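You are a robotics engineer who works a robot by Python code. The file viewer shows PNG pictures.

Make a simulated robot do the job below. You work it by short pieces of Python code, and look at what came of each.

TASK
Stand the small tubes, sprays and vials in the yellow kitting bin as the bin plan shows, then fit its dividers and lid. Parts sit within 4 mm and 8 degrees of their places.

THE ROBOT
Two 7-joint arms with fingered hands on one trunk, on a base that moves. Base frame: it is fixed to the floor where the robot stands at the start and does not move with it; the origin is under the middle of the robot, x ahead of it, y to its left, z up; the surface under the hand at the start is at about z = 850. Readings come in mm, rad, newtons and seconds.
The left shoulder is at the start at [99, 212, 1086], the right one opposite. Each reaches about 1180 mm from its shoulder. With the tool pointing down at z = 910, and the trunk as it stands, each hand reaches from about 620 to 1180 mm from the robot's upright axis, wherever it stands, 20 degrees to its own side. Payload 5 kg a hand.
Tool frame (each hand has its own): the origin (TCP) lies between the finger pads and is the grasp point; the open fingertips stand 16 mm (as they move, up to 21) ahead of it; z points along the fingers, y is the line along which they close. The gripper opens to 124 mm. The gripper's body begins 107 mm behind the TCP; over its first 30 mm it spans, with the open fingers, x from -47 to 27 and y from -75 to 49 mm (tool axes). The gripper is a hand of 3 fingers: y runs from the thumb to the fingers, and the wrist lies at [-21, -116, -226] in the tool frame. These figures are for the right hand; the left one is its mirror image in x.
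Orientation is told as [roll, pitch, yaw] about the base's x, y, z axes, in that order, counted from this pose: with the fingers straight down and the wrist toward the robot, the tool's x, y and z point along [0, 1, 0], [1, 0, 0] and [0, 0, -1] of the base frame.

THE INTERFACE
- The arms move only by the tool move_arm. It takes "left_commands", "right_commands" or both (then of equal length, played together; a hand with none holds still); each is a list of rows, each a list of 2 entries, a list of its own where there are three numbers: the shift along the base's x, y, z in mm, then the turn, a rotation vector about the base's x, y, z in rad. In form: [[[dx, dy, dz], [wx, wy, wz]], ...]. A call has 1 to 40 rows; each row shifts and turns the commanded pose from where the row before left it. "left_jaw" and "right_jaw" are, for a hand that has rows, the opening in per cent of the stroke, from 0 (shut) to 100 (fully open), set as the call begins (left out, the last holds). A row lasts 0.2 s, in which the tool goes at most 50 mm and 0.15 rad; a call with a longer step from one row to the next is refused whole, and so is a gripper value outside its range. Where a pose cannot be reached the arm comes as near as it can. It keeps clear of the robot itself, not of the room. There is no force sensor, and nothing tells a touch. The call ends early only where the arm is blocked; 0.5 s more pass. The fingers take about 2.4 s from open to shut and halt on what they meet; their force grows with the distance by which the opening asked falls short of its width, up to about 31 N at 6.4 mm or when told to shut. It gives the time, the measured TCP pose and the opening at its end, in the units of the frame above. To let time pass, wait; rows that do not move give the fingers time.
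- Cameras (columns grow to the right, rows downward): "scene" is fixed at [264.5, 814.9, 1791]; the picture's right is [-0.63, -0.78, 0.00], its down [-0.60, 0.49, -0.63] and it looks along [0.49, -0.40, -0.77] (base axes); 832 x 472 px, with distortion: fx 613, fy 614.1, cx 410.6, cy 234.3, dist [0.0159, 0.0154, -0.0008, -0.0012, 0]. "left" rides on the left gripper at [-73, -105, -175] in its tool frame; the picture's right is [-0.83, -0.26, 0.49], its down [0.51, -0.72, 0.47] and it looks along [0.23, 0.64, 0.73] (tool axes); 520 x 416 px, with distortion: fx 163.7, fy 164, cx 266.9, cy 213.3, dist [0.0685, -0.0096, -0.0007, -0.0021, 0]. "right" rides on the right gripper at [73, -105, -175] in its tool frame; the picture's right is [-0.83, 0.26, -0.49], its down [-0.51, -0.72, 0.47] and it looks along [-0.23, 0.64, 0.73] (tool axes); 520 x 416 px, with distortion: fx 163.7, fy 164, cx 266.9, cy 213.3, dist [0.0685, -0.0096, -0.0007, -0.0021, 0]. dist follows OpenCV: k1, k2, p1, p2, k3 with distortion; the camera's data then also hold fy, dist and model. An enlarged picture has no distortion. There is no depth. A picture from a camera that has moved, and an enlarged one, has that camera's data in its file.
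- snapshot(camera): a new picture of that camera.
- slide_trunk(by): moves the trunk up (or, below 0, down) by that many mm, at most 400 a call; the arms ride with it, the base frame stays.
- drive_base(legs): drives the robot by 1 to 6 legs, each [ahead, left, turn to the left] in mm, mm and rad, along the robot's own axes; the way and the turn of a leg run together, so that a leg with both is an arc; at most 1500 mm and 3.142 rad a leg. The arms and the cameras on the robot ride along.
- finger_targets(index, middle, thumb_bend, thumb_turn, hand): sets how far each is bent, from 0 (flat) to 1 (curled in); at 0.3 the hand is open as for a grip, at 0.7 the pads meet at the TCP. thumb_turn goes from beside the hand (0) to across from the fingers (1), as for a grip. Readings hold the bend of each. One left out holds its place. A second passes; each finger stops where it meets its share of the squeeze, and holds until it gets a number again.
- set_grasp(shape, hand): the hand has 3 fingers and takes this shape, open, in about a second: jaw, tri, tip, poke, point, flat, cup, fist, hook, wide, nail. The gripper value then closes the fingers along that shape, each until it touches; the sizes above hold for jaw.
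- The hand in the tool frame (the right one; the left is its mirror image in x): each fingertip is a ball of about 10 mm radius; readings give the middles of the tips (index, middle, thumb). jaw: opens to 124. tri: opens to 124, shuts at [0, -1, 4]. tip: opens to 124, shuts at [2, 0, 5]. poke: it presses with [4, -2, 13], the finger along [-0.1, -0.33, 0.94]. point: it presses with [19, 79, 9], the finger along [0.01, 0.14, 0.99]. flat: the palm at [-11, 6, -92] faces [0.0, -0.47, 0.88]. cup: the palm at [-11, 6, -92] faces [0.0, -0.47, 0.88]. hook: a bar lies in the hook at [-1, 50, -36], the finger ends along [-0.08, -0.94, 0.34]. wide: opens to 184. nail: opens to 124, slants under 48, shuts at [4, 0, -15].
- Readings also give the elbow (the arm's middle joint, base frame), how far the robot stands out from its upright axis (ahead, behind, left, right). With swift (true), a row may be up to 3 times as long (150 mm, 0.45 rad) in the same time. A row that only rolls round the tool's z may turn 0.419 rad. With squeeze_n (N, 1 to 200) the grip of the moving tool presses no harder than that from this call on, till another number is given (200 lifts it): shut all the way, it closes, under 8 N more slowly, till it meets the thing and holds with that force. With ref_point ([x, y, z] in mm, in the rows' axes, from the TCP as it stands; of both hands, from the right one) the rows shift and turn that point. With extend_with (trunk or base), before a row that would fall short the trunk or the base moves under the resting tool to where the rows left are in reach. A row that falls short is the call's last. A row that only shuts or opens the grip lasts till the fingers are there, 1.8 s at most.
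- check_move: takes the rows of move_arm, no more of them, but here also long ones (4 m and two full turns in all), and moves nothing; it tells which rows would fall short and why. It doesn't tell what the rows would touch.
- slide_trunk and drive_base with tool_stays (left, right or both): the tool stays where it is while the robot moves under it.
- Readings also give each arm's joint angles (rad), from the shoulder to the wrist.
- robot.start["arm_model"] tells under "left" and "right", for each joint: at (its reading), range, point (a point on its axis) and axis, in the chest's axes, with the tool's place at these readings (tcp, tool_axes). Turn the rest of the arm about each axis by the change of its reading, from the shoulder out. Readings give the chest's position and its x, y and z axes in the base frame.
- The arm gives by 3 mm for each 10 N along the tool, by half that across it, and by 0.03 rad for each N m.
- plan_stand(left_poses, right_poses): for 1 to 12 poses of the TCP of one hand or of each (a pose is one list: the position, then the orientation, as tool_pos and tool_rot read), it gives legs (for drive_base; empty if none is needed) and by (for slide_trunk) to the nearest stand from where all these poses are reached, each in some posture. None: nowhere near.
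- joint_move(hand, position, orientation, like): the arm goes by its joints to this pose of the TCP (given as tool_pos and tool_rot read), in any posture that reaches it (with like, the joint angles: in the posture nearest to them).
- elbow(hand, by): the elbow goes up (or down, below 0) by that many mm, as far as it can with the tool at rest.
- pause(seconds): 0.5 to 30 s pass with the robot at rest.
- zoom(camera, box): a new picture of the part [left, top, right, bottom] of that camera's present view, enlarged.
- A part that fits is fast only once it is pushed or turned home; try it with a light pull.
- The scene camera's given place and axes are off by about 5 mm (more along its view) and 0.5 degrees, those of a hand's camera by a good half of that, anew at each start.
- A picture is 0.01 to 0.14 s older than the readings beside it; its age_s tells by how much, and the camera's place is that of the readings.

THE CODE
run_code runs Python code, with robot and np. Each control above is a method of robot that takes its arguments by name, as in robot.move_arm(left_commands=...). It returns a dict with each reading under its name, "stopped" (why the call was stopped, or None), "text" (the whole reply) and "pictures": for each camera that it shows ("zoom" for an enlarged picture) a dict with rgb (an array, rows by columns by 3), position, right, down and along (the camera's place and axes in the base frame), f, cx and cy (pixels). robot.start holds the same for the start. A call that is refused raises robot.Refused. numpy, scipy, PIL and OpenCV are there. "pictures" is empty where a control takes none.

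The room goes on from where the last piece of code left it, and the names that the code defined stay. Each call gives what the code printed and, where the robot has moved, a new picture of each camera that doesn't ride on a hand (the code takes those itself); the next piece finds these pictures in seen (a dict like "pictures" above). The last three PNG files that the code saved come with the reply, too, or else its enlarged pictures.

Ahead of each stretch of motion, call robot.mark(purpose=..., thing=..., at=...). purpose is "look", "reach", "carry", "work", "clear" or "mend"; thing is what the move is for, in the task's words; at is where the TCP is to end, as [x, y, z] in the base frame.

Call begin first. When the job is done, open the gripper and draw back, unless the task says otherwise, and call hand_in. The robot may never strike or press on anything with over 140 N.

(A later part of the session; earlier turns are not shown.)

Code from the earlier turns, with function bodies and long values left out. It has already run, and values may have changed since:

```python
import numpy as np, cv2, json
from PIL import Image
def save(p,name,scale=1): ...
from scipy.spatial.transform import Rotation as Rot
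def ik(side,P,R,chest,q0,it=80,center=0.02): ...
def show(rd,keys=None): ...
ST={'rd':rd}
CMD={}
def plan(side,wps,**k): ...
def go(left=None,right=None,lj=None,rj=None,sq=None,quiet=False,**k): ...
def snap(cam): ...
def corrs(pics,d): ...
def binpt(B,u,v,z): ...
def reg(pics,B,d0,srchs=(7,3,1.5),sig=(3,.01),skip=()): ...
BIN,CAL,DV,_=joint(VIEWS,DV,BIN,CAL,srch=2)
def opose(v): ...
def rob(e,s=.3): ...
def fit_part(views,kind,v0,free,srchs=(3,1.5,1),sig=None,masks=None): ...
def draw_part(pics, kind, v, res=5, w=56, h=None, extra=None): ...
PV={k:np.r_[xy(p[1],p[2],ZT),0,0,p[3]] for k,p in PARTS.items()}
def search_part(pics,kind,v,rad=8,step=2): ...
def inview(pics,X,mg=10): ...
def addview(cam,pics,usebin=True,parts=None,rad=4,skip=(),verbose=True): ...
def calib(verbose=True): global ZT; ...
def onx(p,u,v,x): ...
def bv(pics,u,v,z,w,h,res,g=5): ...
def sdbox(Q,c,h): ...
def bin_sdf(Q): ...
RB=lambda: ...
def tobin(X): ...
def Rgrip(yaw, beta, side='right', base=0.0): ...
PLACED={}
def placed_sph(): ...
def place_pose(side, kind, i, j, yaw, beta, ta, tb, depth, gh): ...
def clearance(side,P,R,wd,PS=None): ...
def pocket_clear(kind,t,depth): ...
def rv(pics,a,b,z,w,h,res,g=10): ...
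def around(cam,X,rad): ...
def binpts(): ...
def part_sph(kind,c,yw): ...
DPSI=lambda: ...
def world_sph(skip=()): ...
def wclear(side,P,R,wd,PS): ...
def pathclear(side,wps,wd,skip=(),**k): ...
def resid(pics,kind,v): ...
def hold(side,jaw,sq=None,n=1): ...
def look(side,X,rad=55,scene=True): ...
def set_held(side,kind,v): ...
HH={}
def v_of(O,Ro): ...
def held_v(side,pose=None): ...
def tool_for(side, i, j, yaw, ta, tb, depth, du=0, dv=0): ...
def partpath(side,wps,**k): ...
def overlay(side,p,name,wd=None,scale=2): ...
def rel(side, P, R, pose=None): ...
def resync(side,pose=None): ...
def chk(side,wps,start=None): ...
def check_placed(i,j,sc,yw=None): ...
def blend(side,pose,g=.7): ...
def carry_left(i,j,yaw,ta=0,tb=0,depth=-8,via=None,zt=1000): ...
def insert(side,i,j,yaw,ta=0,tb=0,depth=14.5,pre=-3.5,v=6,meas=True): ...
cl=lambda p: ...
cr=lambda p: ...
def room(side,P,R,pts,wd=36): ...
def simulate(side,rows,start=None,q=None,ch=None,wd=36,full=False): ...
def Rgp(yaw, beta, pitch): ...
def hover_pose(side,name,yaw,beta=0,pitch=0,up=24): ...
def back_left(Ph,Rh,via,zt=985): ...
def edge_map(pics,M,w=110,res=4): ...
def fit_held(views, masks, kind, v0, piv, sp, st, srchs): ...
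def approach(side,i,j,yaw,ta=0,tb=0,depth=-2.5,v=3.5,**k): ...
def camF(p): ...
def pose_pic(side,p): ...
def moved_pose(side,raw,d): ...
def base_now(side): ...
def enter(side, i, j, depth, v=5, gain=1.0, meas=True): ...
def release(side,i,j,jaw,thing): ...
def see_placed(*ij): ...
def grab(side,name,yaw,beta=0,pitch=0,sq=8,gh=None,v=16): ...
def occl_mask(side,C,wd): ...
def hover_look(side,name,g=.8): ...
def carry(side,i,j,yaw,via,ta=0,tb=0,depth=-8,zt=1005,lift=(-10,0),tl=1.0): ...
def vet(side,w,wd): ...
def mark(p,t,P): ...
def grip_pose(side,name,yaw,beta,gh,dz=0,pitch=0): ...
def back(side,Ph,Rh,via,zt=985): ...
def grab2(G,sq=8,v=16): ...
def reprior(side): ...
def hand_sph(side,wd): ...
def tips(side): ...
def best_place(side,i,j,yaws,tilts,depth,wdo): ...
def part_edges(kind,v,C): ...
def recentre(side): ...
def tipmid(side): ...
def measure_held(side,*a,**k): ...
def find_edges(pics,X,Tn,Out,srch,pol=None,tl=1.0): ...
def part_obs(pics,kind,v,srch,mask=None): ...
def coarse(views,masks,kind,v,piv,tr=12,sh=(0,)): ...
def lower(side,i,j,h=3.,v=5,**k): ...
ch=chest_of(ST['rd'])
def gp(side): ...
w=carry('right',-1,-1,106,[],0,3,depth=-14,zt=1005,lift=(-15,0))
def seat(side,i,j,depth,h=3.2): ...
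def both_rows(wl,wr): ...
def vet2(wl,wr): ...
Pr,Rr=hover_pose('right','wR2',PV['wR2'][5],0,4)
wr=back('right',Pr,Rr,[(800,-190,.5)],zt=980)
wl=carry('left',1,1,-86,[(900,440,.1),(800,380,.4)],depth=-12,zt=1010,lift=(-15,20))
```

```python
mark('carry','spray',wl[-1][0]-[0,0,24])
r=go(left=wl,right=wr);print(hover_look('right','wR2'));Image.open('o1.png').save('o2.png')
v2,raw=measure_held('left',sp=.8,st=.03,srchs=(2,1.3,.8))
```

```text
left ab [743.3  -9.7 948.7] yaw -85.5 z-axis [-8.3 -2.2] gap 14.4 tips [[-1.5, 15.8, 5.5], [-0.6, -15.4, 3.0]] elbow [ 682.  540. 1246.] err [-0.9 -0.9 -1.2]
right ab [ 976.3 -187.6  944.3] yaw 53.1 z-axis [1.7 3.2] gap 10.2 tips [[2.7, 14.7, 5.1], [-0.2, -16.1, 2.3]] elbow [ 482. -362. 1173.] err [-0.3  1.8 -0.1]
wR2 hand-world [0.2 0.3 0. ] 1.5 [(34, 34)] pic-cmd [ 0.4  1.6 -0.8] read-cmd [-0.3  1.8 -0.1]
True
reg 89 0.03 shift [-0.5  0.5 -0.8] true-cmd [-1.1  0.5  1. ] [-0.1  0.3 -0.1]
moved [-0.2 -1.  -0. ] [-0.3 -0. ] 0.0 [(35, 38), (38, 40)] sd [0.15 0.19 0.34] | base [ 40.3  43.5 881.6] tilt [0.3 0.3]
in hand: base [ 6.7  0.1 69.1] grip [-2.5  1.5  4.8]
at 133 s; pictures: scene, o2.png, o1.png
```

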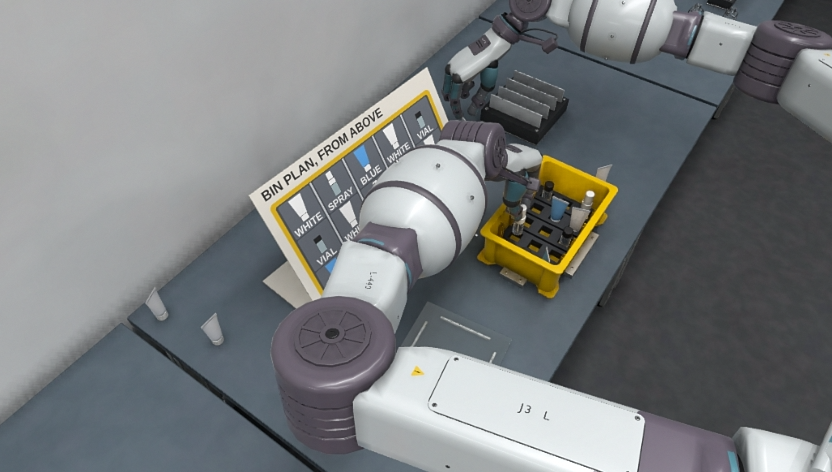

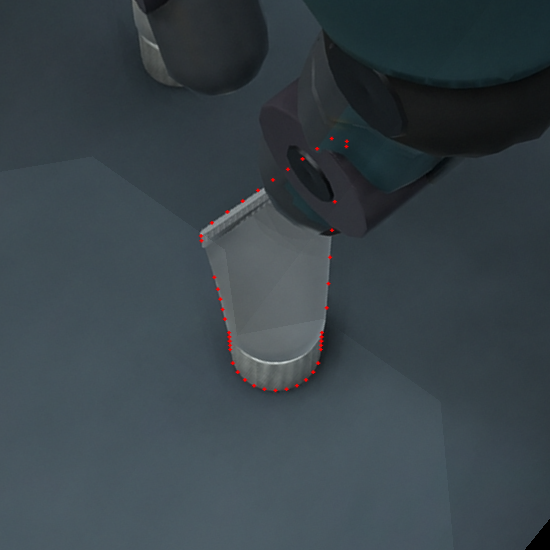

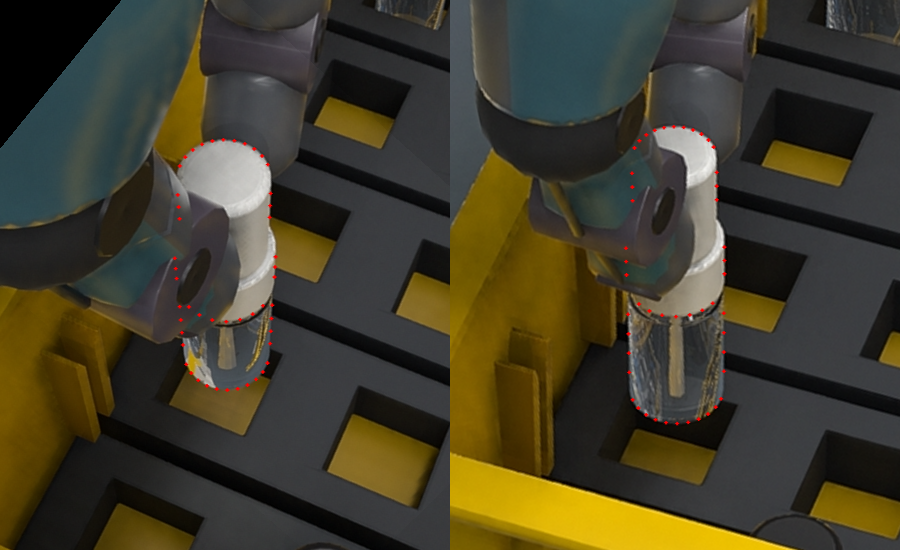

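```python
if seat('left',1,1,14): release('left',1,1,19,'spray')
PS=world_sph(list(PV))
for bet in(0,-10,-17):
    print(bet,end=': ')
    for ta,tb in((-3,-3),(-3,-5),(-5,-5),(-4,-6.5)):
        def pp(y):
            P,R,_,ax=place_pose('left','tube',1,2,y,bet,ta,tb,9,58.5);R2=R@Rot.from_rotvec([-np.radians(4),0,0]).as_matrix()@Rot.from_rotvec([0,0,np.radians(-8)]).as_matrix();return P+(R-R2)@gp('left'),R2
        print((ta,tb),max((round(float(clearance('left',*pp(y),9,PS)[0]),1),y) for y in range(-70,-15,2)),end=' ')
    print()
for nm in('wL1','wL2'):
  for bet in(0,-10,-17):
    P,R=grip_pose('left',nm,PV[nm][5],bet,58.5,0,4);q,err,marg,pts=ik('left',P,R,ch,[1.9,.6,-1.5,1.,1.7,-.9,-.3]);b,w_,_,_=room('left',P,R,pts,20)
    P2,R2=grip_pose('left',nm,PV[nm][5],bet,58.5,70,4);q,err,marg,pts=ik('left',P2,R2,ch,q);b2,_,_,_=room('left',P2,R2,pts,20);print(nm,bet,round(b),round(b2),round(w_))
```

```text
left ab [747.5  -7.7 938.8] yaw -85.4 z-axis [-8.3 -2.2] gap 15.9 tips [[-1.5, 15.8, 5.5], [-0.2, -15.5, 2.8]] elbow [ 684.  536. 1240.] err [ 2.7  0.1 -2.4]
reg 87 0.03 shift [0.1 0.6 0.3] true-cmd [1.3 0.4 0.2] [0. 0. 0.]
moved [0.5 1.6 0. ] [1.4 0.3] 0.0 [(35, 38), (39, 42)] sd [0.13 0.16 0.25] | base [ 43.8  46.  872.1] tilt [ 0.3 -1.1]
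in hand: base [ 7.3 -1.4 68.9] grip [-2.1  1.6  4.7]
off; stop
0: (-3, -3) (-0.6, -40) (-3, -5) (-0.0, -48) (-5, -5) (1.1, -38) (-4, -6.5) (1.0, -48) 
-10: (-3, -3) (1.4, -38) (-3, -5) (1.8, -44) (-5, -5) (3.3, -38) (-4, -6.5) (3.2, -46) 
-17: (-3, -3) (2.7, -38) (-3, -5) (3.4, -44) (-5, -5) (4.7, -38) (-4, -6.5) (4.4, -46) 
wL1 0 42 73 133
wL1 -10 24 57 133
wL1 -17 15 48 133
wL2 0 22 48 19
wL2 -10 -10 22 12
wL2 -17 -27 7 7
at 134 s; pictures: scene, o1.png
```

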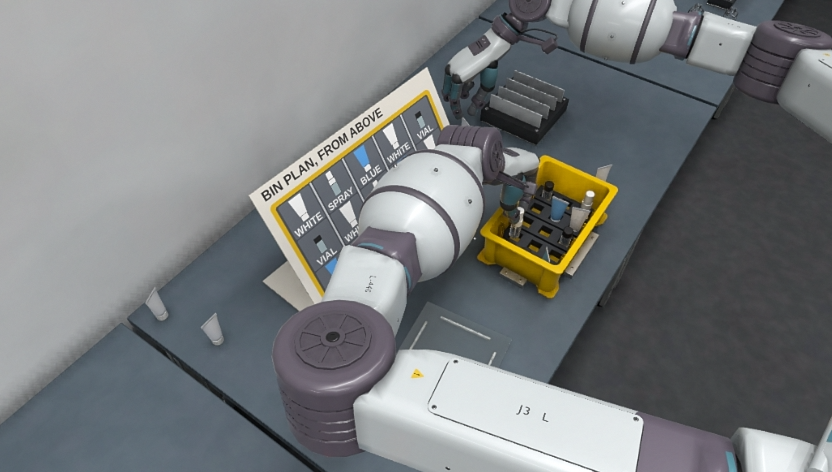

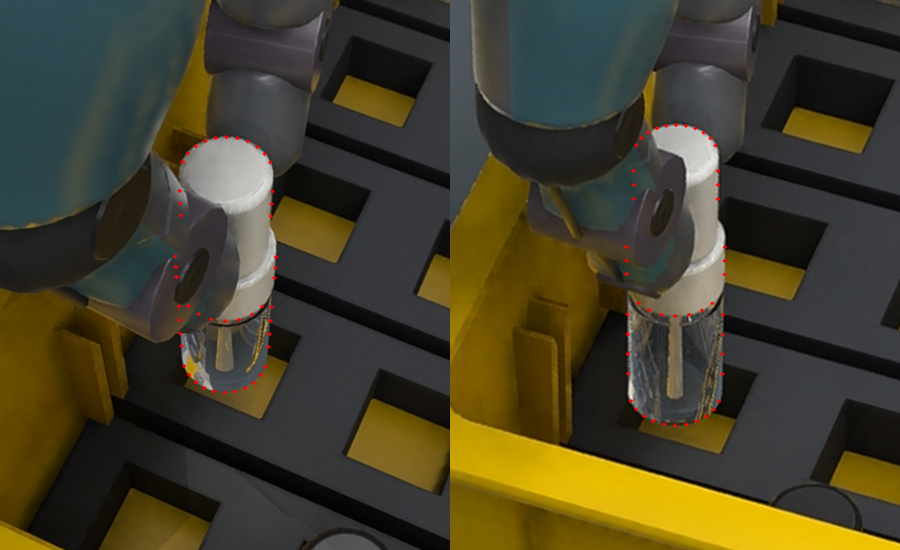

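```python
if seat('left',1,1,14,h=2.5): release('left',1,1,19,'spray')
```

```text
left ab [744.8  -9.3 938.7] yaw -85.5 z-axis [-8.3 -2.2] gap 15.9 tips [[-1.5, 15.8, 5.5], [-0.2, -15.5, 2.8]] elbow [ 682.  537. 1240.] err [ 0.5  0.1 -1.7]
reg 86 0.03 shift [0.1 0.4 0.9] true-cmd [ 0.1  0.7 -0.2] [-0. -0. -0.]
moved [ 0.6  0.2 -0.3] [ 0.2 -0.2] 0.0 [(24, 37), (39, 41)] sd [0.15 0.21 0.27] | base [ 42.8  44.9 870.7] tilt [-0.  -1.3]
in hand: base [ 8.  -1.6 69.1] grip [-1.7  1.6  4.9]
left ab [743.6  -9.8 922.1] yaw -85.5 z-axis [-8.4 -2.2] gap 15.9 tips [[-1.5, 15.8, 5.5], [-0.2, -15.5, 2.8]] elbow [ 682.  536. 1232.] err [-0.  -0.4 -2.1]
reg 73 0.03 shift [0.5 0.6 0.3] true-cmd [-0.2  0.3 -0.1] [ 0.1  0.  -0. ]
moved [-0.5 -0.3  0.5] [-0.1  0.2] 0.0 [(24, 26), (25, 29)] sd [0.35 0.48 0.3 ] | base [ 41.3  44.3 855.1] tilt [ 0.2 -1.3]
in hand: base [ 7.4 -1.4 68.6] grip [-2.   1.8  4.4]
seated True
open clearance 10.3
left ab [745.  -10.4 923. ] yaw -85.5 z-axis [-8.4 -2.2] gap 25.5 tips [[-1.5, 20.8, 4.9], [0.0, -22.5, 3.8]] elbow [ 682.  536. 1232.] err [ 1.4 -1.  -1.2]
at 137 s; pictures: scene, o1.png
```

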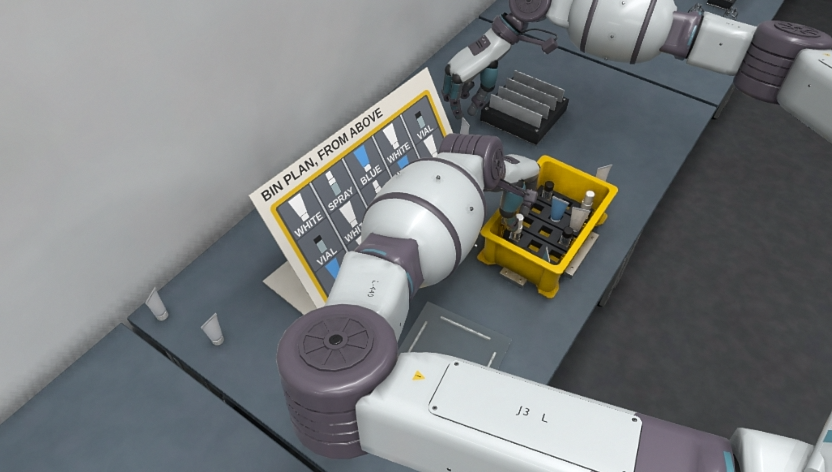

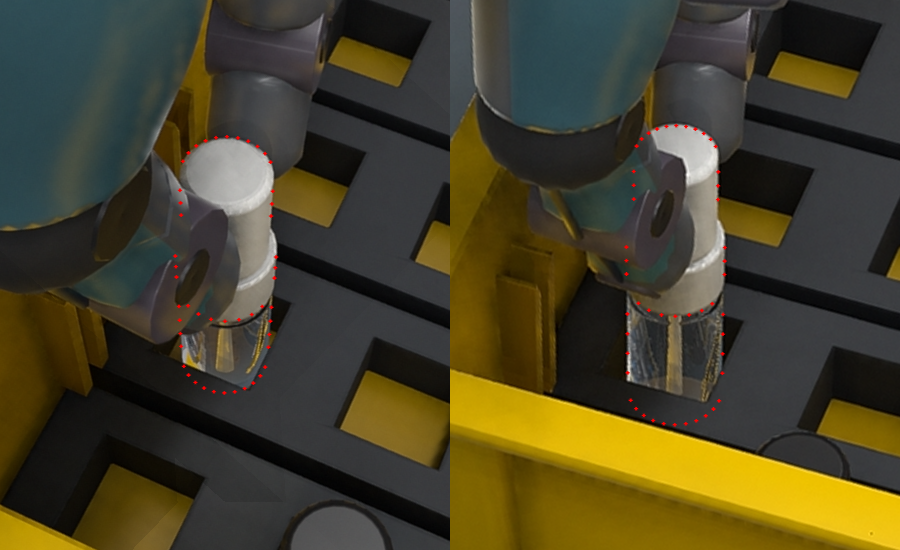

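```python
mark('reach','white tube',grip_pose('right','wR2',PV['wR2'][5],0,58.5,0,4)[0])
grab2({'right':('wR2',PV['wR2'][5],0,4)})
b=best_place('right',1,-1,range(70,111,5),[(0,0)],13,11)[0];print(b)
Pl,Rl=hover_pose('left','wL1',PV['wL1'][5],-12,4);wl=back('left',Pl,Rl,[(730,120,.1),(820,440,.6),(950,500,.9)],zt=985);vet('left',wl,24)
wr=carry('right',1,-1,b[1],[],depth=-12,zt=1005,lift=(-15,-5));vet('right',wr,4);vet2(wl,wr)
```

```text
right ab [ 977.4 -190.2  913. ] yaw 53.7 z-axis [1.9 3.5] gap 18.8 tips [[1.3, 19.0, 5.3], [-0.1, -19.9, 3.0]] elbow [ 480. -356. 1159.] err [ 0.7 -0.8  0.6]
right ab [ 977.2 -190.5  912.9] yaw 53.8 z-axis [1.9 3.5] gap 3.8 tips [[4.3, 8.1, 5.3], [-0.2, -13.8, 2.8]] elbow [ 480. -356. 1159.] err [ 0.5 -1.1  0.5]
moved [-0.7  1.9  0.8] [0.6 0.6] 3.6 [(36, 36), (3, 3)] sd [0.16 0.14 0.25] | base [ 273.2 -136.3  850.3] tilt [-0.5 -1.8]
in hand: base [ 2.6 -4.1 61.9] grip [ 2.4 -1.8  3.5]
(7.1, 85, 0, 0)
hand 5.7 [43.4, 29.4, 21.0] part None
left 21 board 35 wall 126 elbowz 1197 marg 0.38 err 0 elbow [ 580.  721. 1197.] q [ 1.68  0.86 -1.43  1.55  0.65 -1.24  1.04] | ['every row is in reach']
hand 15.2 [24.1, 16.7, 15.2] part 13.3
right 14 board 61 wall 208 elbowz 1158 marg 0.69 err 0 elbow [ 364. -429. 1159.] q [ 1.37  1.07 -1.07  1.8   1.87 -1.21 -1.03] | ['every row is in reach']
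hands apart 171 every row is in reach
at 140 s; pictures: scene, o1.png
```

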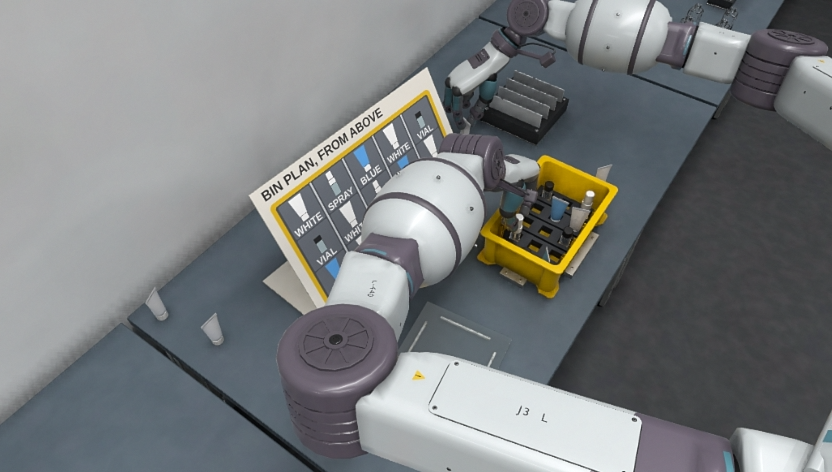

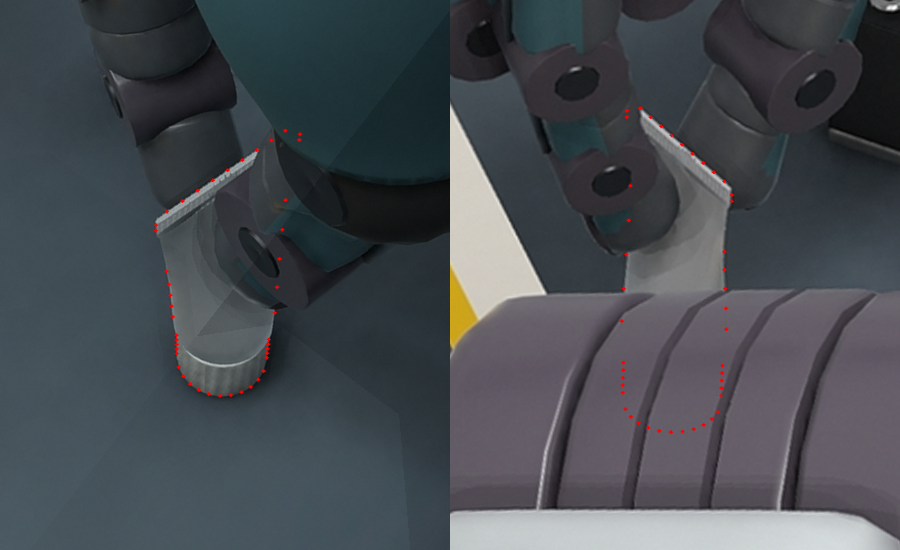

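```python
mark('carry','white tube',wr[-1][0]-[0,0,24])
r=go(left=wl,right=wr);print(hover_look('left','wL1'));a=np.array(Image.open('o1.png'));see_placed((1,1),(-1,-1))
v2,raw=measure_held('right',sp=1,st=.05,srchs=(2.5,1.5,.8))
print([best_place('right',1,-1,[y],[(0,0)],13,11)[0][:2] for y in range(75,101,5)])
```

```text
left ab [1050.   480.1  942.5] yaw 8.9 z-axis [ 3.5 12.4] gap 26.1 tips [[-1.5, 20.8, 4.9], [0.2, -23.2, 2.4]] elbow [ 597.  714. 1275.] err [ 2.6 -2.5 -2.3]
right ab [746.3 -98.1 941.8] yaw 85.3 z-axis [0.6 2.4] gap 4.1 tips [[3.9, 9.6, 4.0], [-0.2, -13.8, 2.8]] elbow [ 367. -435. 1181.] err [ 1.5 -1.6 -0.9]
wL1 hand-world [0.8 0.4 0. ] -1.0 [(38, 38)] pic-cmd [ 2.1 -2.8 -1.2] read-cmd [ 2.6 -2.5 -2.3]
True
(1, 1) spray offset [ 0.9 -1.   0. ] -71 [(30, 32)]
(-1, -1) tube offset [-0.3 -2.6  0. ] 108 [(18, 21)]
reg 84 0.03 shift [-1.1 -1.4 -0.3] true-cmd [ 0.7 -1.  -0.6] [ 0.3 -0.  -0.3]
moved [-0.3 -0.9  0.7] [-0.9 -0.3] -0.3 [(36, 36), (32, 34)] sd [0.07 0.09 0.11] | base [ 42.4 -45.5 880.8] tilt [-0.1  0.6]
in hand: base [ 2.9 -5.  61.2] grip [ 2.8 -1.8  2.8]
[(3.9, 75), (5.3, 80), (6.7, 85), (5.5, 90), (4.3, 95), (3.2, 100)]
at 145 s; pictures: scene, o2.png, o1.png
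```

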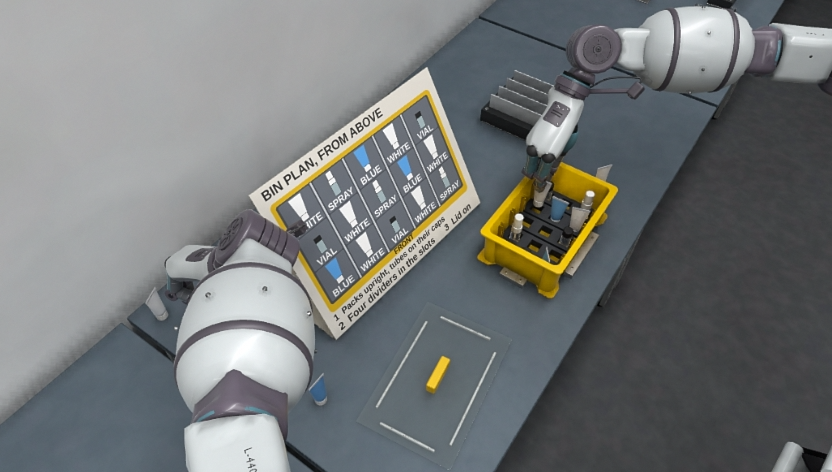

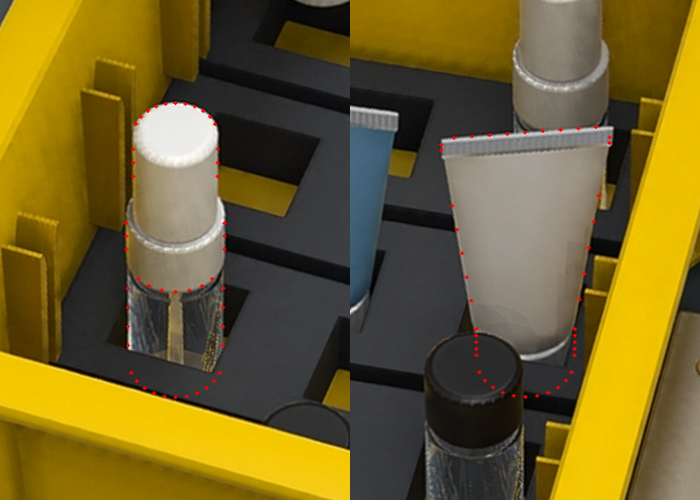

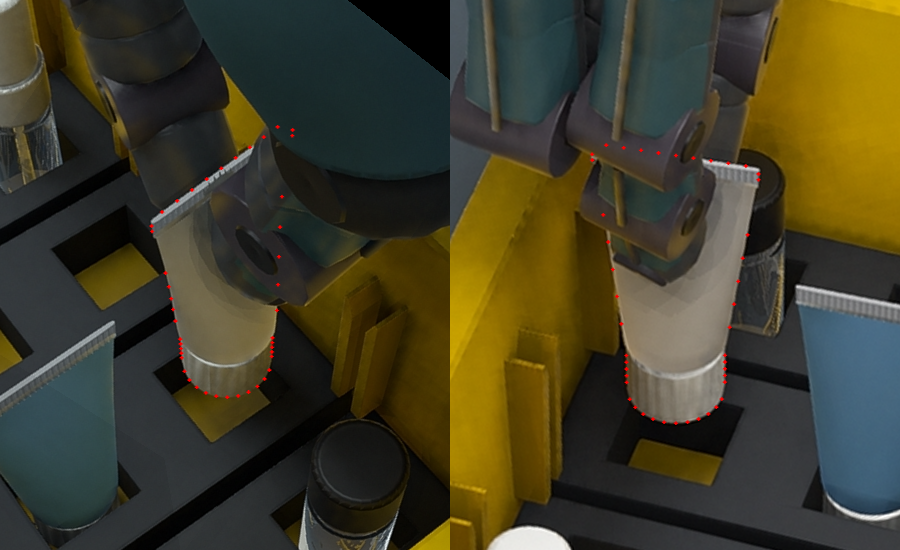

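```python
def check2(side,raw,ijs,free=(0,1,2,3,4)):
    d2,o,e=reg(raw,BIN,CAL[side],srchs=(3,1.5,1),sig=(1,.003),skip=list(PLACED));pc=corrs(raw,d2)
    sc=corrs(around('scene',binpt(BIN,np.array([-60,60,-60,60.]),np.array([-100,-100,100,100.]),np.full(4,900.)),30),CAL['scene']);ims=[]
    for i,j in ijs:
        kind,y0=PLACED.pop((i,j));v=np.r_[binpt(BIN,i*42,j*44,853.),0,0,y0+DPSI()]
        ms=[occl_mask(side,p[0]['position'],8) for p in(pc,sc)];PLACED[(i,j)]=(kind,y0)
        v2,q,_=fit_part([pc,sc],kind,v,list(free)+([5] if kind=='tube' else []),srchs=(3,2,1.2,.8),masks=ms,sig=[3,3,3,.05,.05,10])
        print((i,j),kind,'offset',(tobin(v2[:3])[0]-[i*42,j*44,0]).round(1),'tilt',np.degrees(RB().T@opose(v2)[1][:,2])[:2].round(1),round(v2[5]-DPSI()),q)
        if kind=='tube':PLACED[(i,j)]=(kind,v2[5]-DPSI())
        ims.append(np.vstack([draw_part(p,kind,v2,res=3.5,w=56,h=90) for p in(pc,sc)]))
    return np.hstack(ims)
Image.fromarray(check2('right',raw,[(0,-1),(-1,-1),(1,1),(1,-2),(-1,0)])).save('o2.png')
if seat('right',1,-1,13): release('right',1,-1,9,'white tube')
```

```text
(0, -1) tube offset [ -0.1  -0.7 853.5] tilt [-0.1 -0. ] -87 [(28, 31), (27, 27)]
(-1, -1) tube offset [ -0.7   1.8 853.8] tilt [-0.3 -2.7] 109 [(37, 38), (23, 23)]
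(1, 1) spray offset [  0.4   0.2 853.6] tilt [ 0.  -0.1] -71 [(34, 35), (35, 37)]
(1, -2) vial offset [  0.3  -0.4 853.4] tilt [ 0.3 -0.2] 0 [(29, 31), (15, 19)]
(-1, 0) vial offset [ -0.3  -0.8 853.3] tilt [ 0.2 -0.6] 0 [(30, 33), (31, 33)]
right ab [744.8 -95.7 933.8] yaw 85.3 z-axis [0.5 2.4] gap 2.0 tips [[3.8, 8.9, 6.0], [1.2, -13.1, 3.1]] elbow [ 367. -431. 1174.] err [-0.3  0.2  0.5]
reg 84 0.04 shift [-0.2  0.   0.6] true-cmd [0.2 0.7 0.5] [0.  0.1 0. ]
moved [ 0.2 -0.8 -0.7] [-1.1 -0.6] -2.0 [(36, 36), (31, 31)] sd [0.07 0.09 0.12] | base [ 42.4 -43.9 871.7] tilt [-0.3  1.9]
in hand: base [ 2.5 -5.8 61.8] grip [ 2.9 -1.3  3.5]
right ab [743.9 -94.4 918.8] yaw 85.3 z-axis [0.5 2.4] gap 0.8 tips [[3.8, 8.9, 6.0], [1.2, -13.1, 3.1]] elbow [ 366. -432. 1170.] err [-1.   1.   1.1]
reg 76 0.03 shift [-0.7 -0.6 -0.3] true-cmd [-1.3  0.4 -0.7] [-0.  -0.1  0. ]
moved [ 0.  -0.8 -0. ] [-0.7 -0.4] -2.5 [(19, 19), (14, 16)] sd [0.13 0.25 0.17] | base [ 40.9 -44.7 854.9] tilt [-0.6  2.7]
in hand: base [ 2.4 -6.6 61.8] grip [ 3.1 -1.3  3.6]
seated True
open clearance 6.9
right ab [743.8 -94.5 919.1] yaw 85.3 z-axis [0.6 2.4] gap 10.7 tips [[2.5, 16.7, 5.3], [0.3, -17.3, 2.8]] elbow [ 365. -434. 1176.] err [-1.   0.9  1.4]
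at 148 s; pictures: scene, o2.png, o1.png
```

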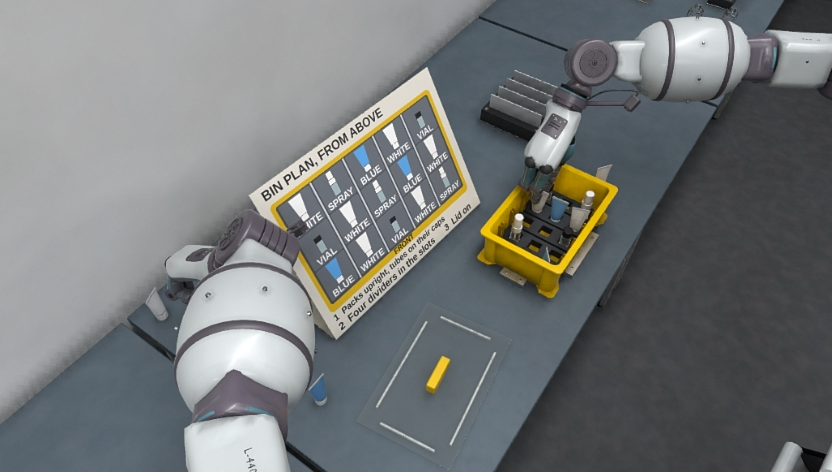

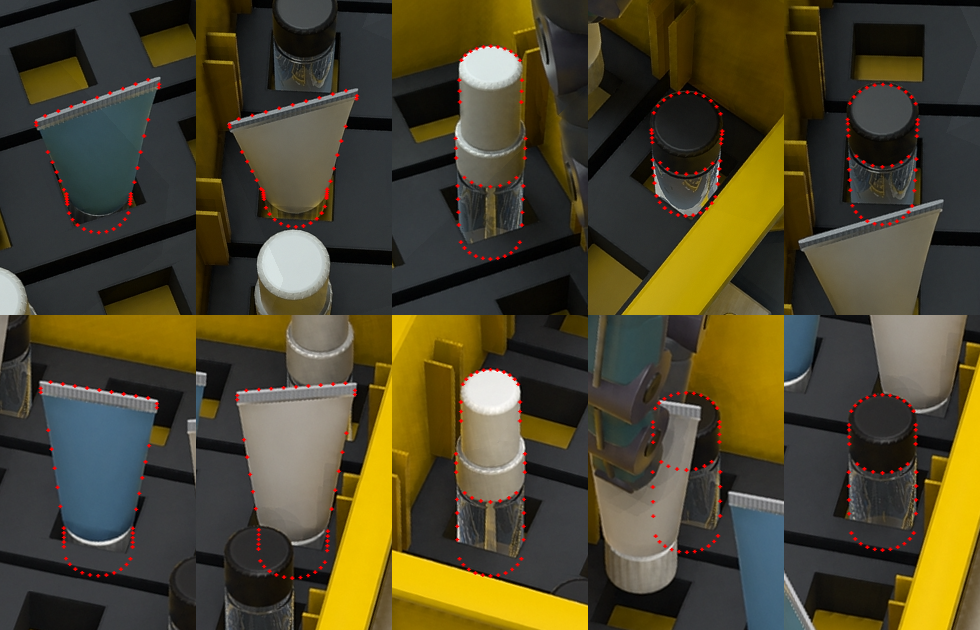

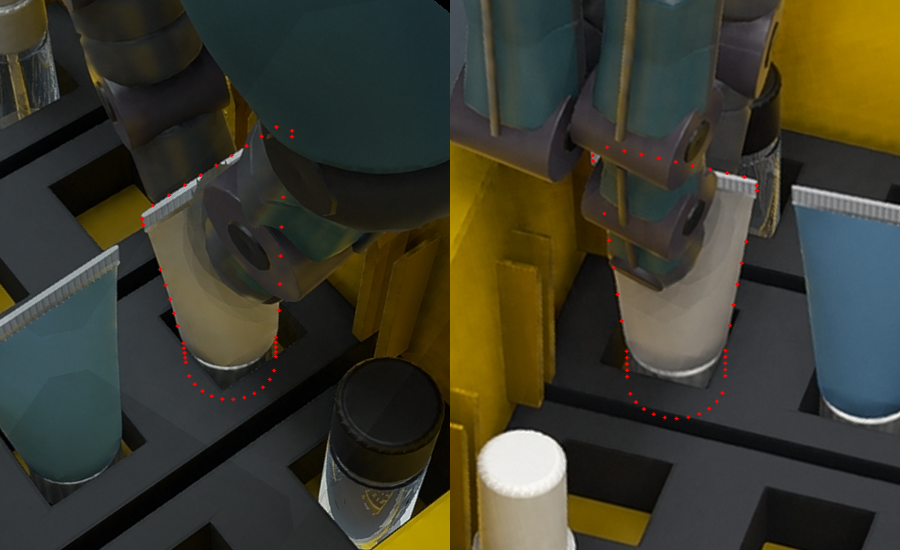

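```python
BIN['z0s']=853.4
def check_placed(i,j,sc,yw=None):
    kind,y0=PLACED[(i,j)];v=np.r_[binpt(BIN,i*42,j*44,853.4),0,0,y0+DPSI()]
    m=lambda X,L,tag:L[:,2]>20
    v2,q,_=fit_part([sc],kind,v,[0,1]+([5] if kind=='tube' else []),srchs=(2.5,1.5,1),masks=[m])
    print((i,j),kind,'offset',(tobin(v2[:3])[0]-[i*42,j*44,853.4]).round(1),round(v2[5]-DPSI()),q);return draw_part(sc,kind,v2,res=5,w=70,h=100)
Rr5=snap('right');save(Rr5,'r.png',2);save(snap('left'),'l.png',2);show(ST['rd'],['stands','chest','robot x','trunk'])
```

```text
trunk travel left (down, up) [-480.0, 83.0]
robot x, y, heading [79.6, 242.2, 0.176]
stands out [932.0, 260.0, 634.0, 708.0]
chest position [120.4, 248.9, 1297.4]
chest axes [[0.9109, 0.1604, -0.3802], [-0.1734, 0.9849, 0.0], [0.3744, 0.0659, 0.9249]]
at 148 s; pictures: r.png, l.png
```

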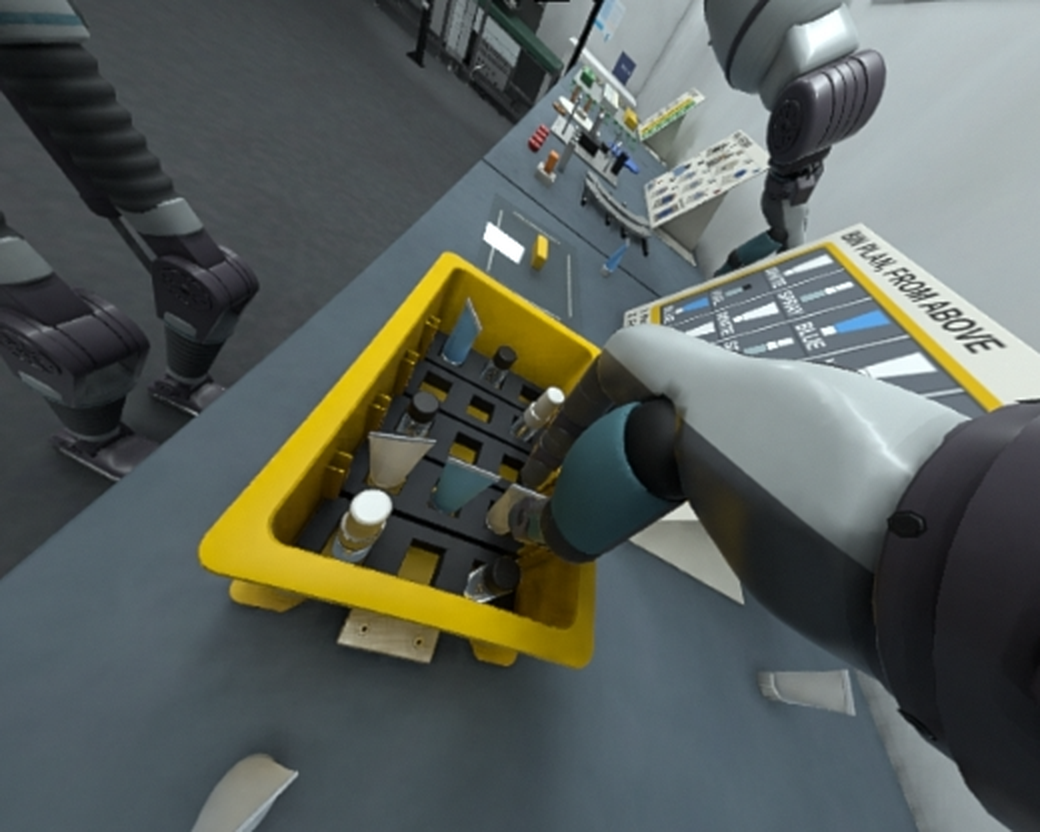

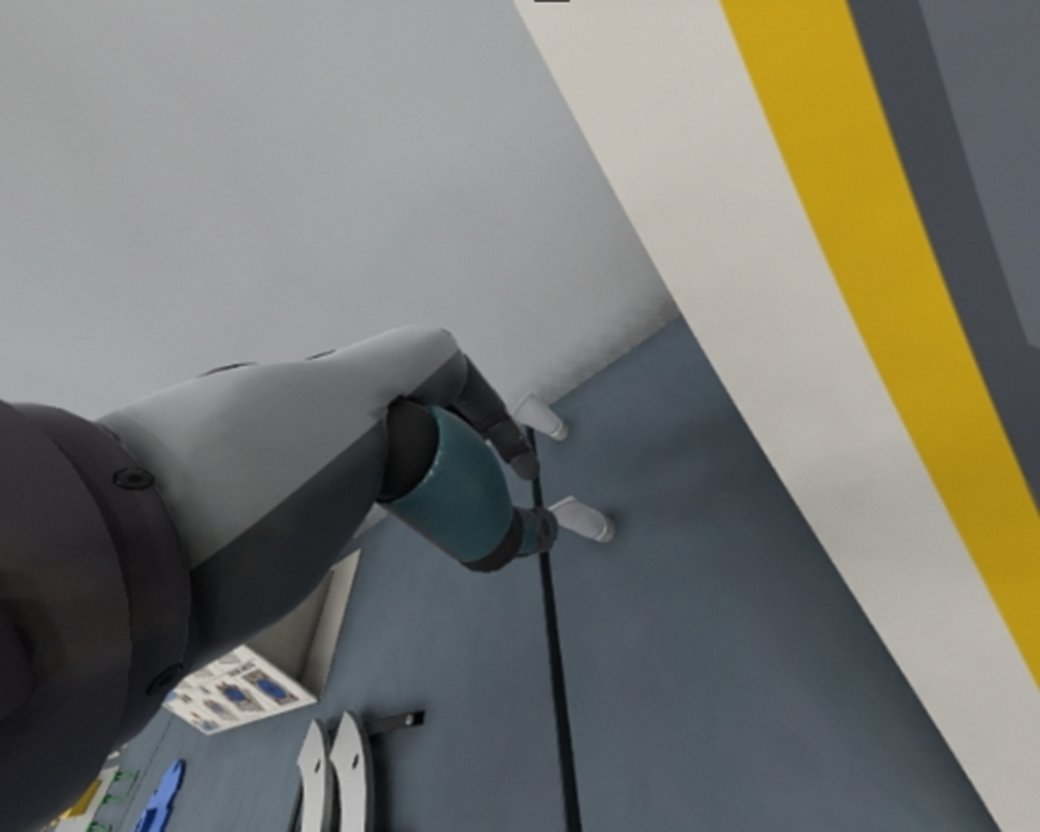

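```python
Pr,Rr=hover_pose('right','wR0',PV['wR0'][5],0,2);wr=back('right',Pr,Rr,[(735,-190,.35)],zt=975);vet('right',wr,11)
print(wclear('right',*grip_pose('right','wR0',PV['wR0'][5],0,58.5,0,2),20,world_sph(['wR0'])))
```

```text
hand 3.3 [40.4, 27.1, 17.5] part None
right 22 board 117 wall 397 elbowz 1175 marg 0.18 err 0 elbow [ 246. -475. 1219.] q [ 1.28  1.37 -1.15  2.32  0.62 -1.5   1.64] | ['every row is in reach']
21.019616690600984
at 148 s; pictures: scene
```

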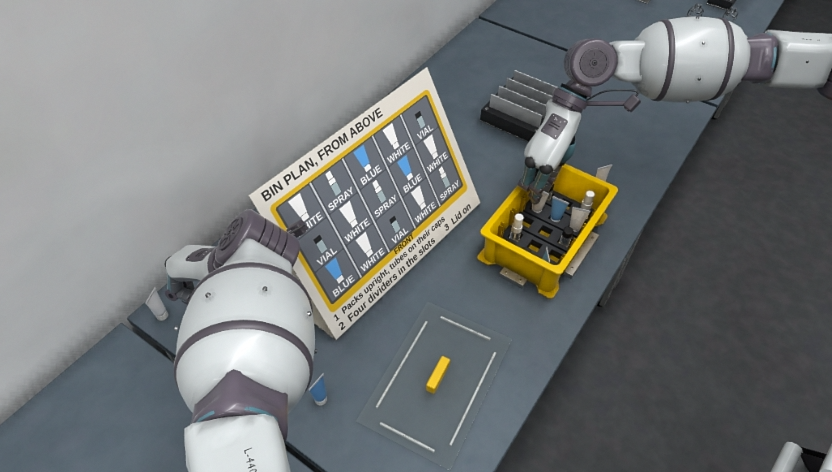

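```python
mark('reach','white tube',Pr-[0,0,32]);r=go(right=wr);ok=hover_look('right','wR0');see_placed((1,-1))
ok2=hover_look('left','wL1',g=.5)
if ok and ok2:
    grab2({'left':('wL1',PV['wL1'][5],-12,4),'right':('wR0',PV['wR0'][5],0,2)})
    for t in((0,0),(3,0),(0,3),(3,3)):print([best_place('right',0,-2,[y],[t],10,10)[0] for y in range(-10,31,10)])
```

```text
right ab [ 669.3 -240.   944.6] yaw -42.2 z-axis [ 1.3 -1. ] gap 10.9 tips [[2.5, 16.7, 5.3], [0.3, -17.3, 2.8]] elbow [ 245. -476. 1225.] err [-0.9 -1.   0.2]
wR0 hand-world [0.6 0.  0. ] 0.2 [(36, 36)] pic-cmd [-1.1 -0.1  0.7] read-cmd [-0.9 -1.   0.2]
(1, -1) tube offset [-0.3 -1.   0. ] 93 [(21, 21)]
wL1 hand-world [0.7 0.7 0. ] -0.4 [(38, 38)] pic-cmd [ 0.8 -0.3  0.6] read-cmd [ 1.2  0.  -0.6]
left ab [1047.7  483.1  914.3] yaw 8.9 z-axis [ 3.8 12. ] gap 26.1 tips [[-1.5, 20.8, 4.9], [0.2, -23.2, 2.4]] elbow [ 597.  718. 1259.] err [0.3 0.6 1.5]
right ab [ 670.5 -237.8  914.3] yaw -42.2 z-axis [ 1.3 -1. ] gap 21.4 tips [[2.6, 20.3, 4.6], [0.2, -20.8, 2.7]] elbow [ 250. -474. 1213.] err [0.3 1.3 1.9]
left ab [1047.5  483.1  914.2] yaw 8.9 z-axis [ 3.8 12. ] gap 3.5 tips [[-3.8, 8.0, 5.2], [0.0, -12.2, 3.0]] elbow [ 597.  718. 1259.] err [0.1 0.5 1.4]
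right ab [ 670.5 -237.8  914.3] yaw -42.2 z-axis [ 1.3 -1. ] gap 5.9 tips [[2.9, 12.1, 4.6], [0.5, -10.5, 2.8]] elbow [ 250. -474. 1213.] err [0.3 1.3 1.9]
moved [-0.3 -0.2 -1.2] [ 0.1 -0.3] -2.9 [(36, 36), (0, 0)] sd [0.26 0.57 0.9 ] | base [352.5 534.9 850.4] tilt [-0.2  0.2]
in hand: base [-13.4  -6.4  62.7] grip [-1.9 -0.8  5.7]
moved [ 1.4 -1.4 -0.4] [-0.4 -1.3] 3.2 [(30, 31), (12, 23)] sd [0.18 0.28 0.58] | base [ -29.3 -183.4  851. ] tilt [ 0.7 -0.8]
in hand: base [ 1.1 -1.3 63.2] grip [1.1 1.6 4.8]
[(-0.3, -10, 0, 0), (-0.7, 0, 0, 0), (0.5, 10, 0, 0), (0.8, 20, 0, 0), (-1.9, 30, 0, 0)]
[(3.1, -10, 3, 0), (2.7, 0, 3, 0), (3.9, 10, 3, 0), (1.9, 20, 3, 0), (-0.9, 30, 3, 0)]
[(0.3, -10, 0, 3), (-0.6, 0, 0, 3), (-0.1, 10, 0, 3), (2.0, 20, 0, 3), (0.7, 30, 0, 3)]
[(3.7, -10, 3, 3), (2.8, 0, 3, 3), (3.3, 10, 3, 3), (5.2, 20, 3, 3), (1.8, 30, 3, 3)]
at 156 s; pictures: scene, o2.png, o1.png
```

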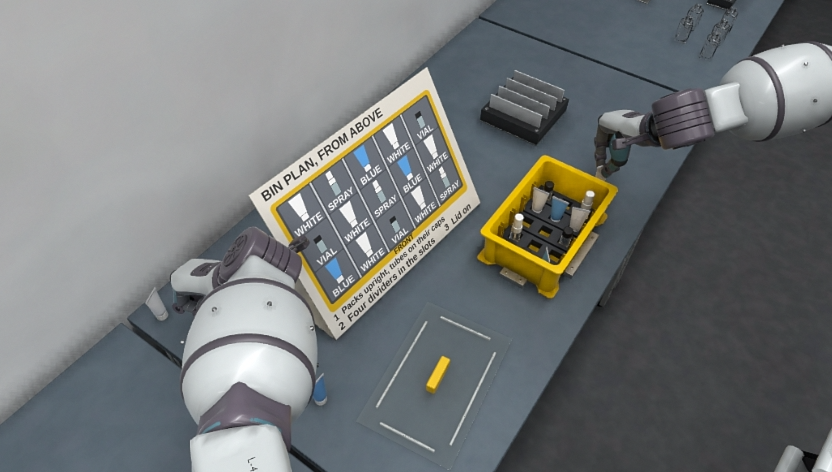

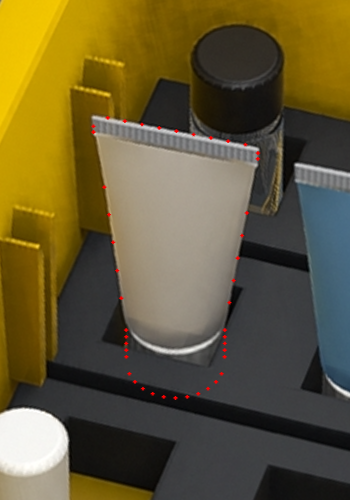

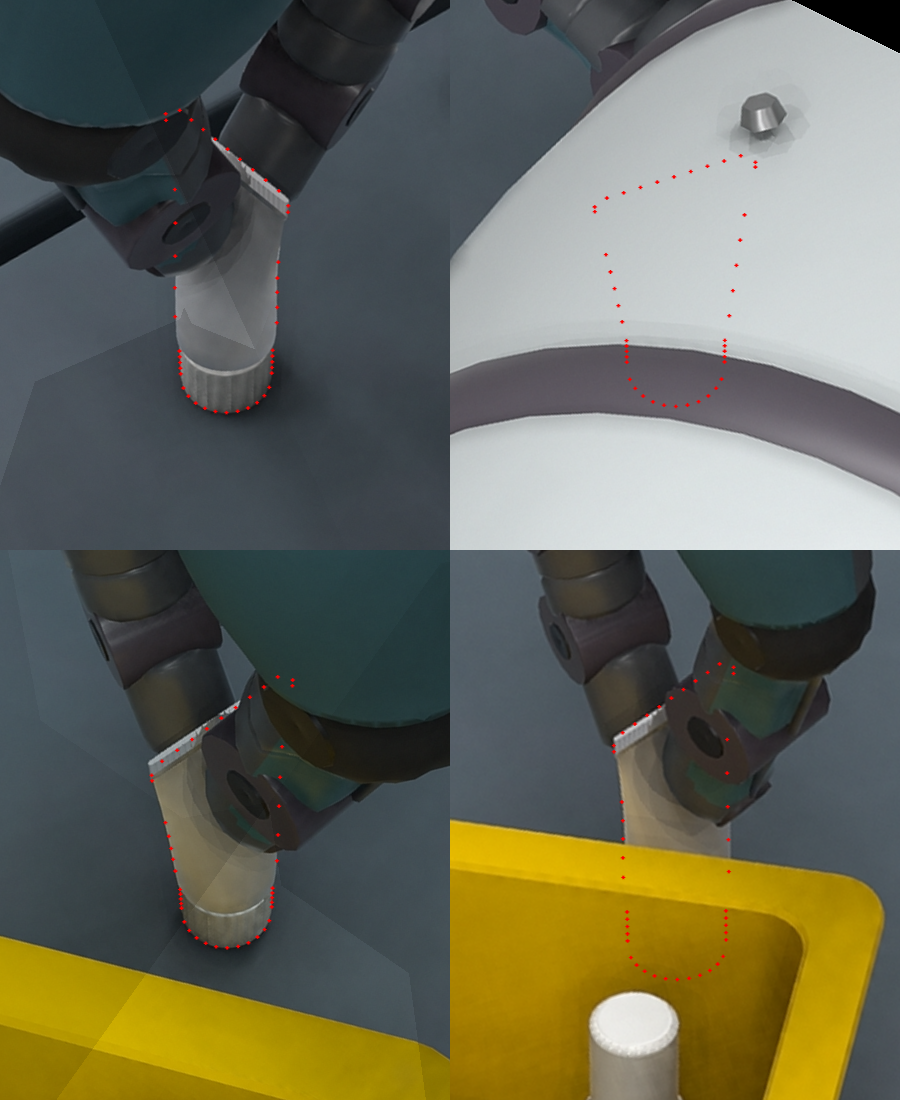

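```python
print(best_place('right',0,-2,range(-10,31,2),[(3,1),(4,1.5),(4,3),(5,2)],9,10))
w=carry('right',0,-2,15,[],4,2,depth=-14,zt=1003,lift=(0,0));vet('right',w,4)
```

```text
[(5.2, 16, 3, 1), (6.1, 16, 4, 1.5), (6.3, 20, 4, 3), (7.1, 16, 5, 2)]
hand 13.8 [26.2, 16.2, 13.8] part 10.1
right 16 board 151 wall 469 elbowz 1217 marg 0.17 err 0 elbow [ 268. -471. 1217.] q [ 1.37  1.32 -1.19  2.22  0.99 -0.98  0.62] | ['every row is in reach']
at 156 s; pictures: scene
```

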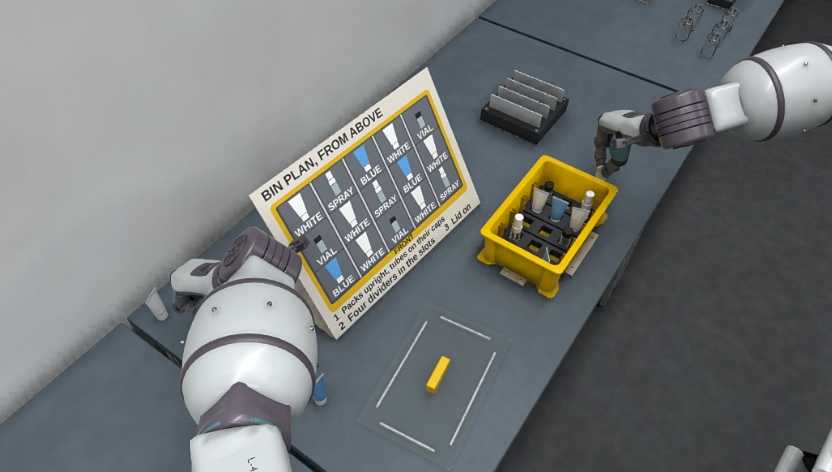

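```python
mark('carry','white tube',w[-1][0]-[0,0,24])
r=go(right=w);v2,raw=measure_held('right',sp=1.2,st=.05,srchs=(3,2,1.2,.8))
t=np.degrees(base_now('right')[1][:2]);print([best_place('right',0,-2,[y],[tuple(t)],9.5,10)[0][:2] for y in range(5,26,5)])
```

```text
right ab [ 706.3 -141.5  945.8] yaw 15.4 z-axis [-1.3 -1. ] gap 5.9 tips [[2.9, 12.1, 4.6], [0.5, -10.5, 2.8]] elbow [ 269. -474. 1220.] err [ 1.8 -0.3 -0. ]
reg 93 0.03 shift [-0.8  0.5 -0.2] true-cmd [1.3 0.5 0.5] [ 0.2 -0.  -0.1]
moved [-0.6  0.4  1. ] [0.1 0.9] -2.6 [(36, 36), (24, 24)] sd [0.1  0.09 0.2 ] | base [  1.7 -86.5 884.2] tilt [4.8 1.4]
in hand: base [ 1.5 -1.7 62.2] grip [1.  1.8 3.8]
[(4.1, 5), (4.8, 10), (5.8, 15), (3.6, 20), (1.7, 25)]
at 160 s; pictures: scene, o1.png
```

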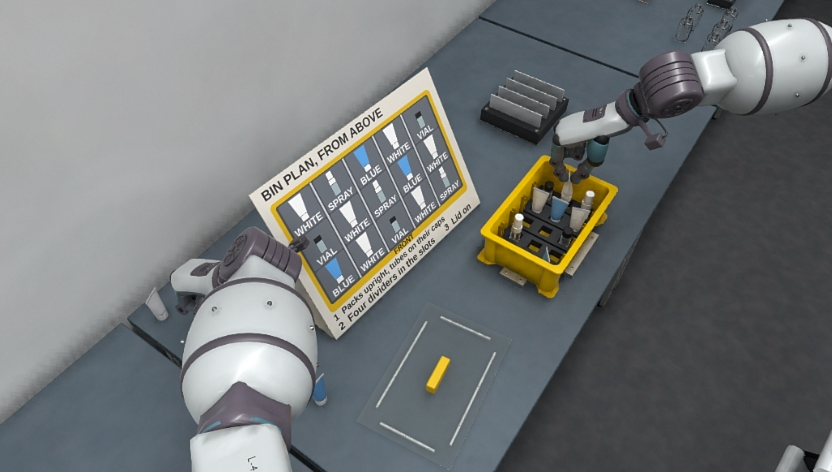

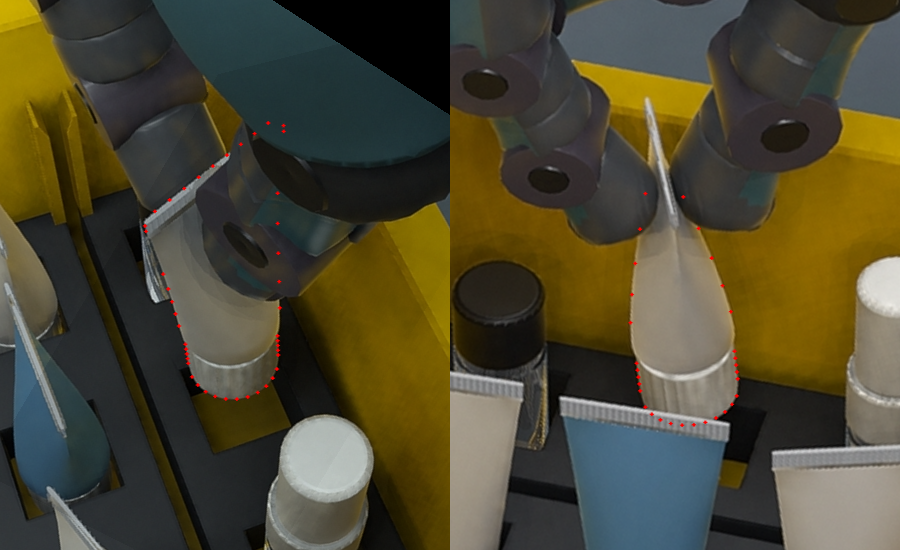

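```python
if seat('right',0,-2,9.5): release('right',0,-2,8,'white tube')
print(best_place('left',1,2,range(-60,-15,2),[(-3,-3),(-4,-4),(-5,-4),(-5,-5),(-6,-5)],9,9))
```

```text
right ab [ 704.3 -142.7  935.2] yaw 15.4 z-axis [-1.3 -1. ] gap 5.9 tips [[2.9, 12.1, 4.6], [0.5, -10.5, 2.8]] elbow [ 264. -470. 1219.] err [-0.  -0.5  1.2]
reg 86 0.02 shift [-0.8 -0.2 -0.5] true-cmd [-0.4  0.1  0.3] [-0.  0. -0.]
moved [ 0.1 -0.  -0.1] [-0.  0.] 0.3 [(36, 36), (17, 17)] sd [0.1  0.09 0.2 ] | base [ -0.1 -87.8 872.1] tilt [4.9 1.4]
in hand: base [ 1.5 -1.7 62.3] grip [1.  1.9 3.9]
right ab [ 703.6 -142.   922.4] yaw 15.4 z-axis [-1.3 -1. ] gap 5.9 tips [[2.9, 12.1, 4.6], [0.5, -10.5, 2.8]] elbow [ 264. -470. 1214.] err [-0.1  0.4  1. ]
reg 75 0.03 shift [-0.1  0.1 -0.7] true-cmd [-0.6  0.1 -0.6] [0. 0. 0.]
moved [ 0.  -0.1  0.1] [-0.1 -0.2] -0.6 [(26, 26), (10, 10)] sd [0.17 0.1  0.25] | base [ -1.  -88.  858.7] tilt [4.8 1.6]
in hand: base [ 1.5 -1.7 62.2] grip [1.1 1.8 3.8]
seated True
open clearance 5.5
right ab [ 703.5 -141.9  922.5] yaw 15.4 z-axis [-1.3 -1. ] gap 7.5 tips [[3.0, 14.7, 5.1], [-0.2, -10.8, 2.6]] elbow [ 264. -470. 1214.] err [-0.1  0.5  1.1]
[(2.6, -32, -3, -3), (3.5, -32, -4, -4), (4.4, -30, -5, -4), (4.4, -32, -5, -5), (5.4, -30, -6, -5)]
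at 163 s; pictures: scene, o1.png
```

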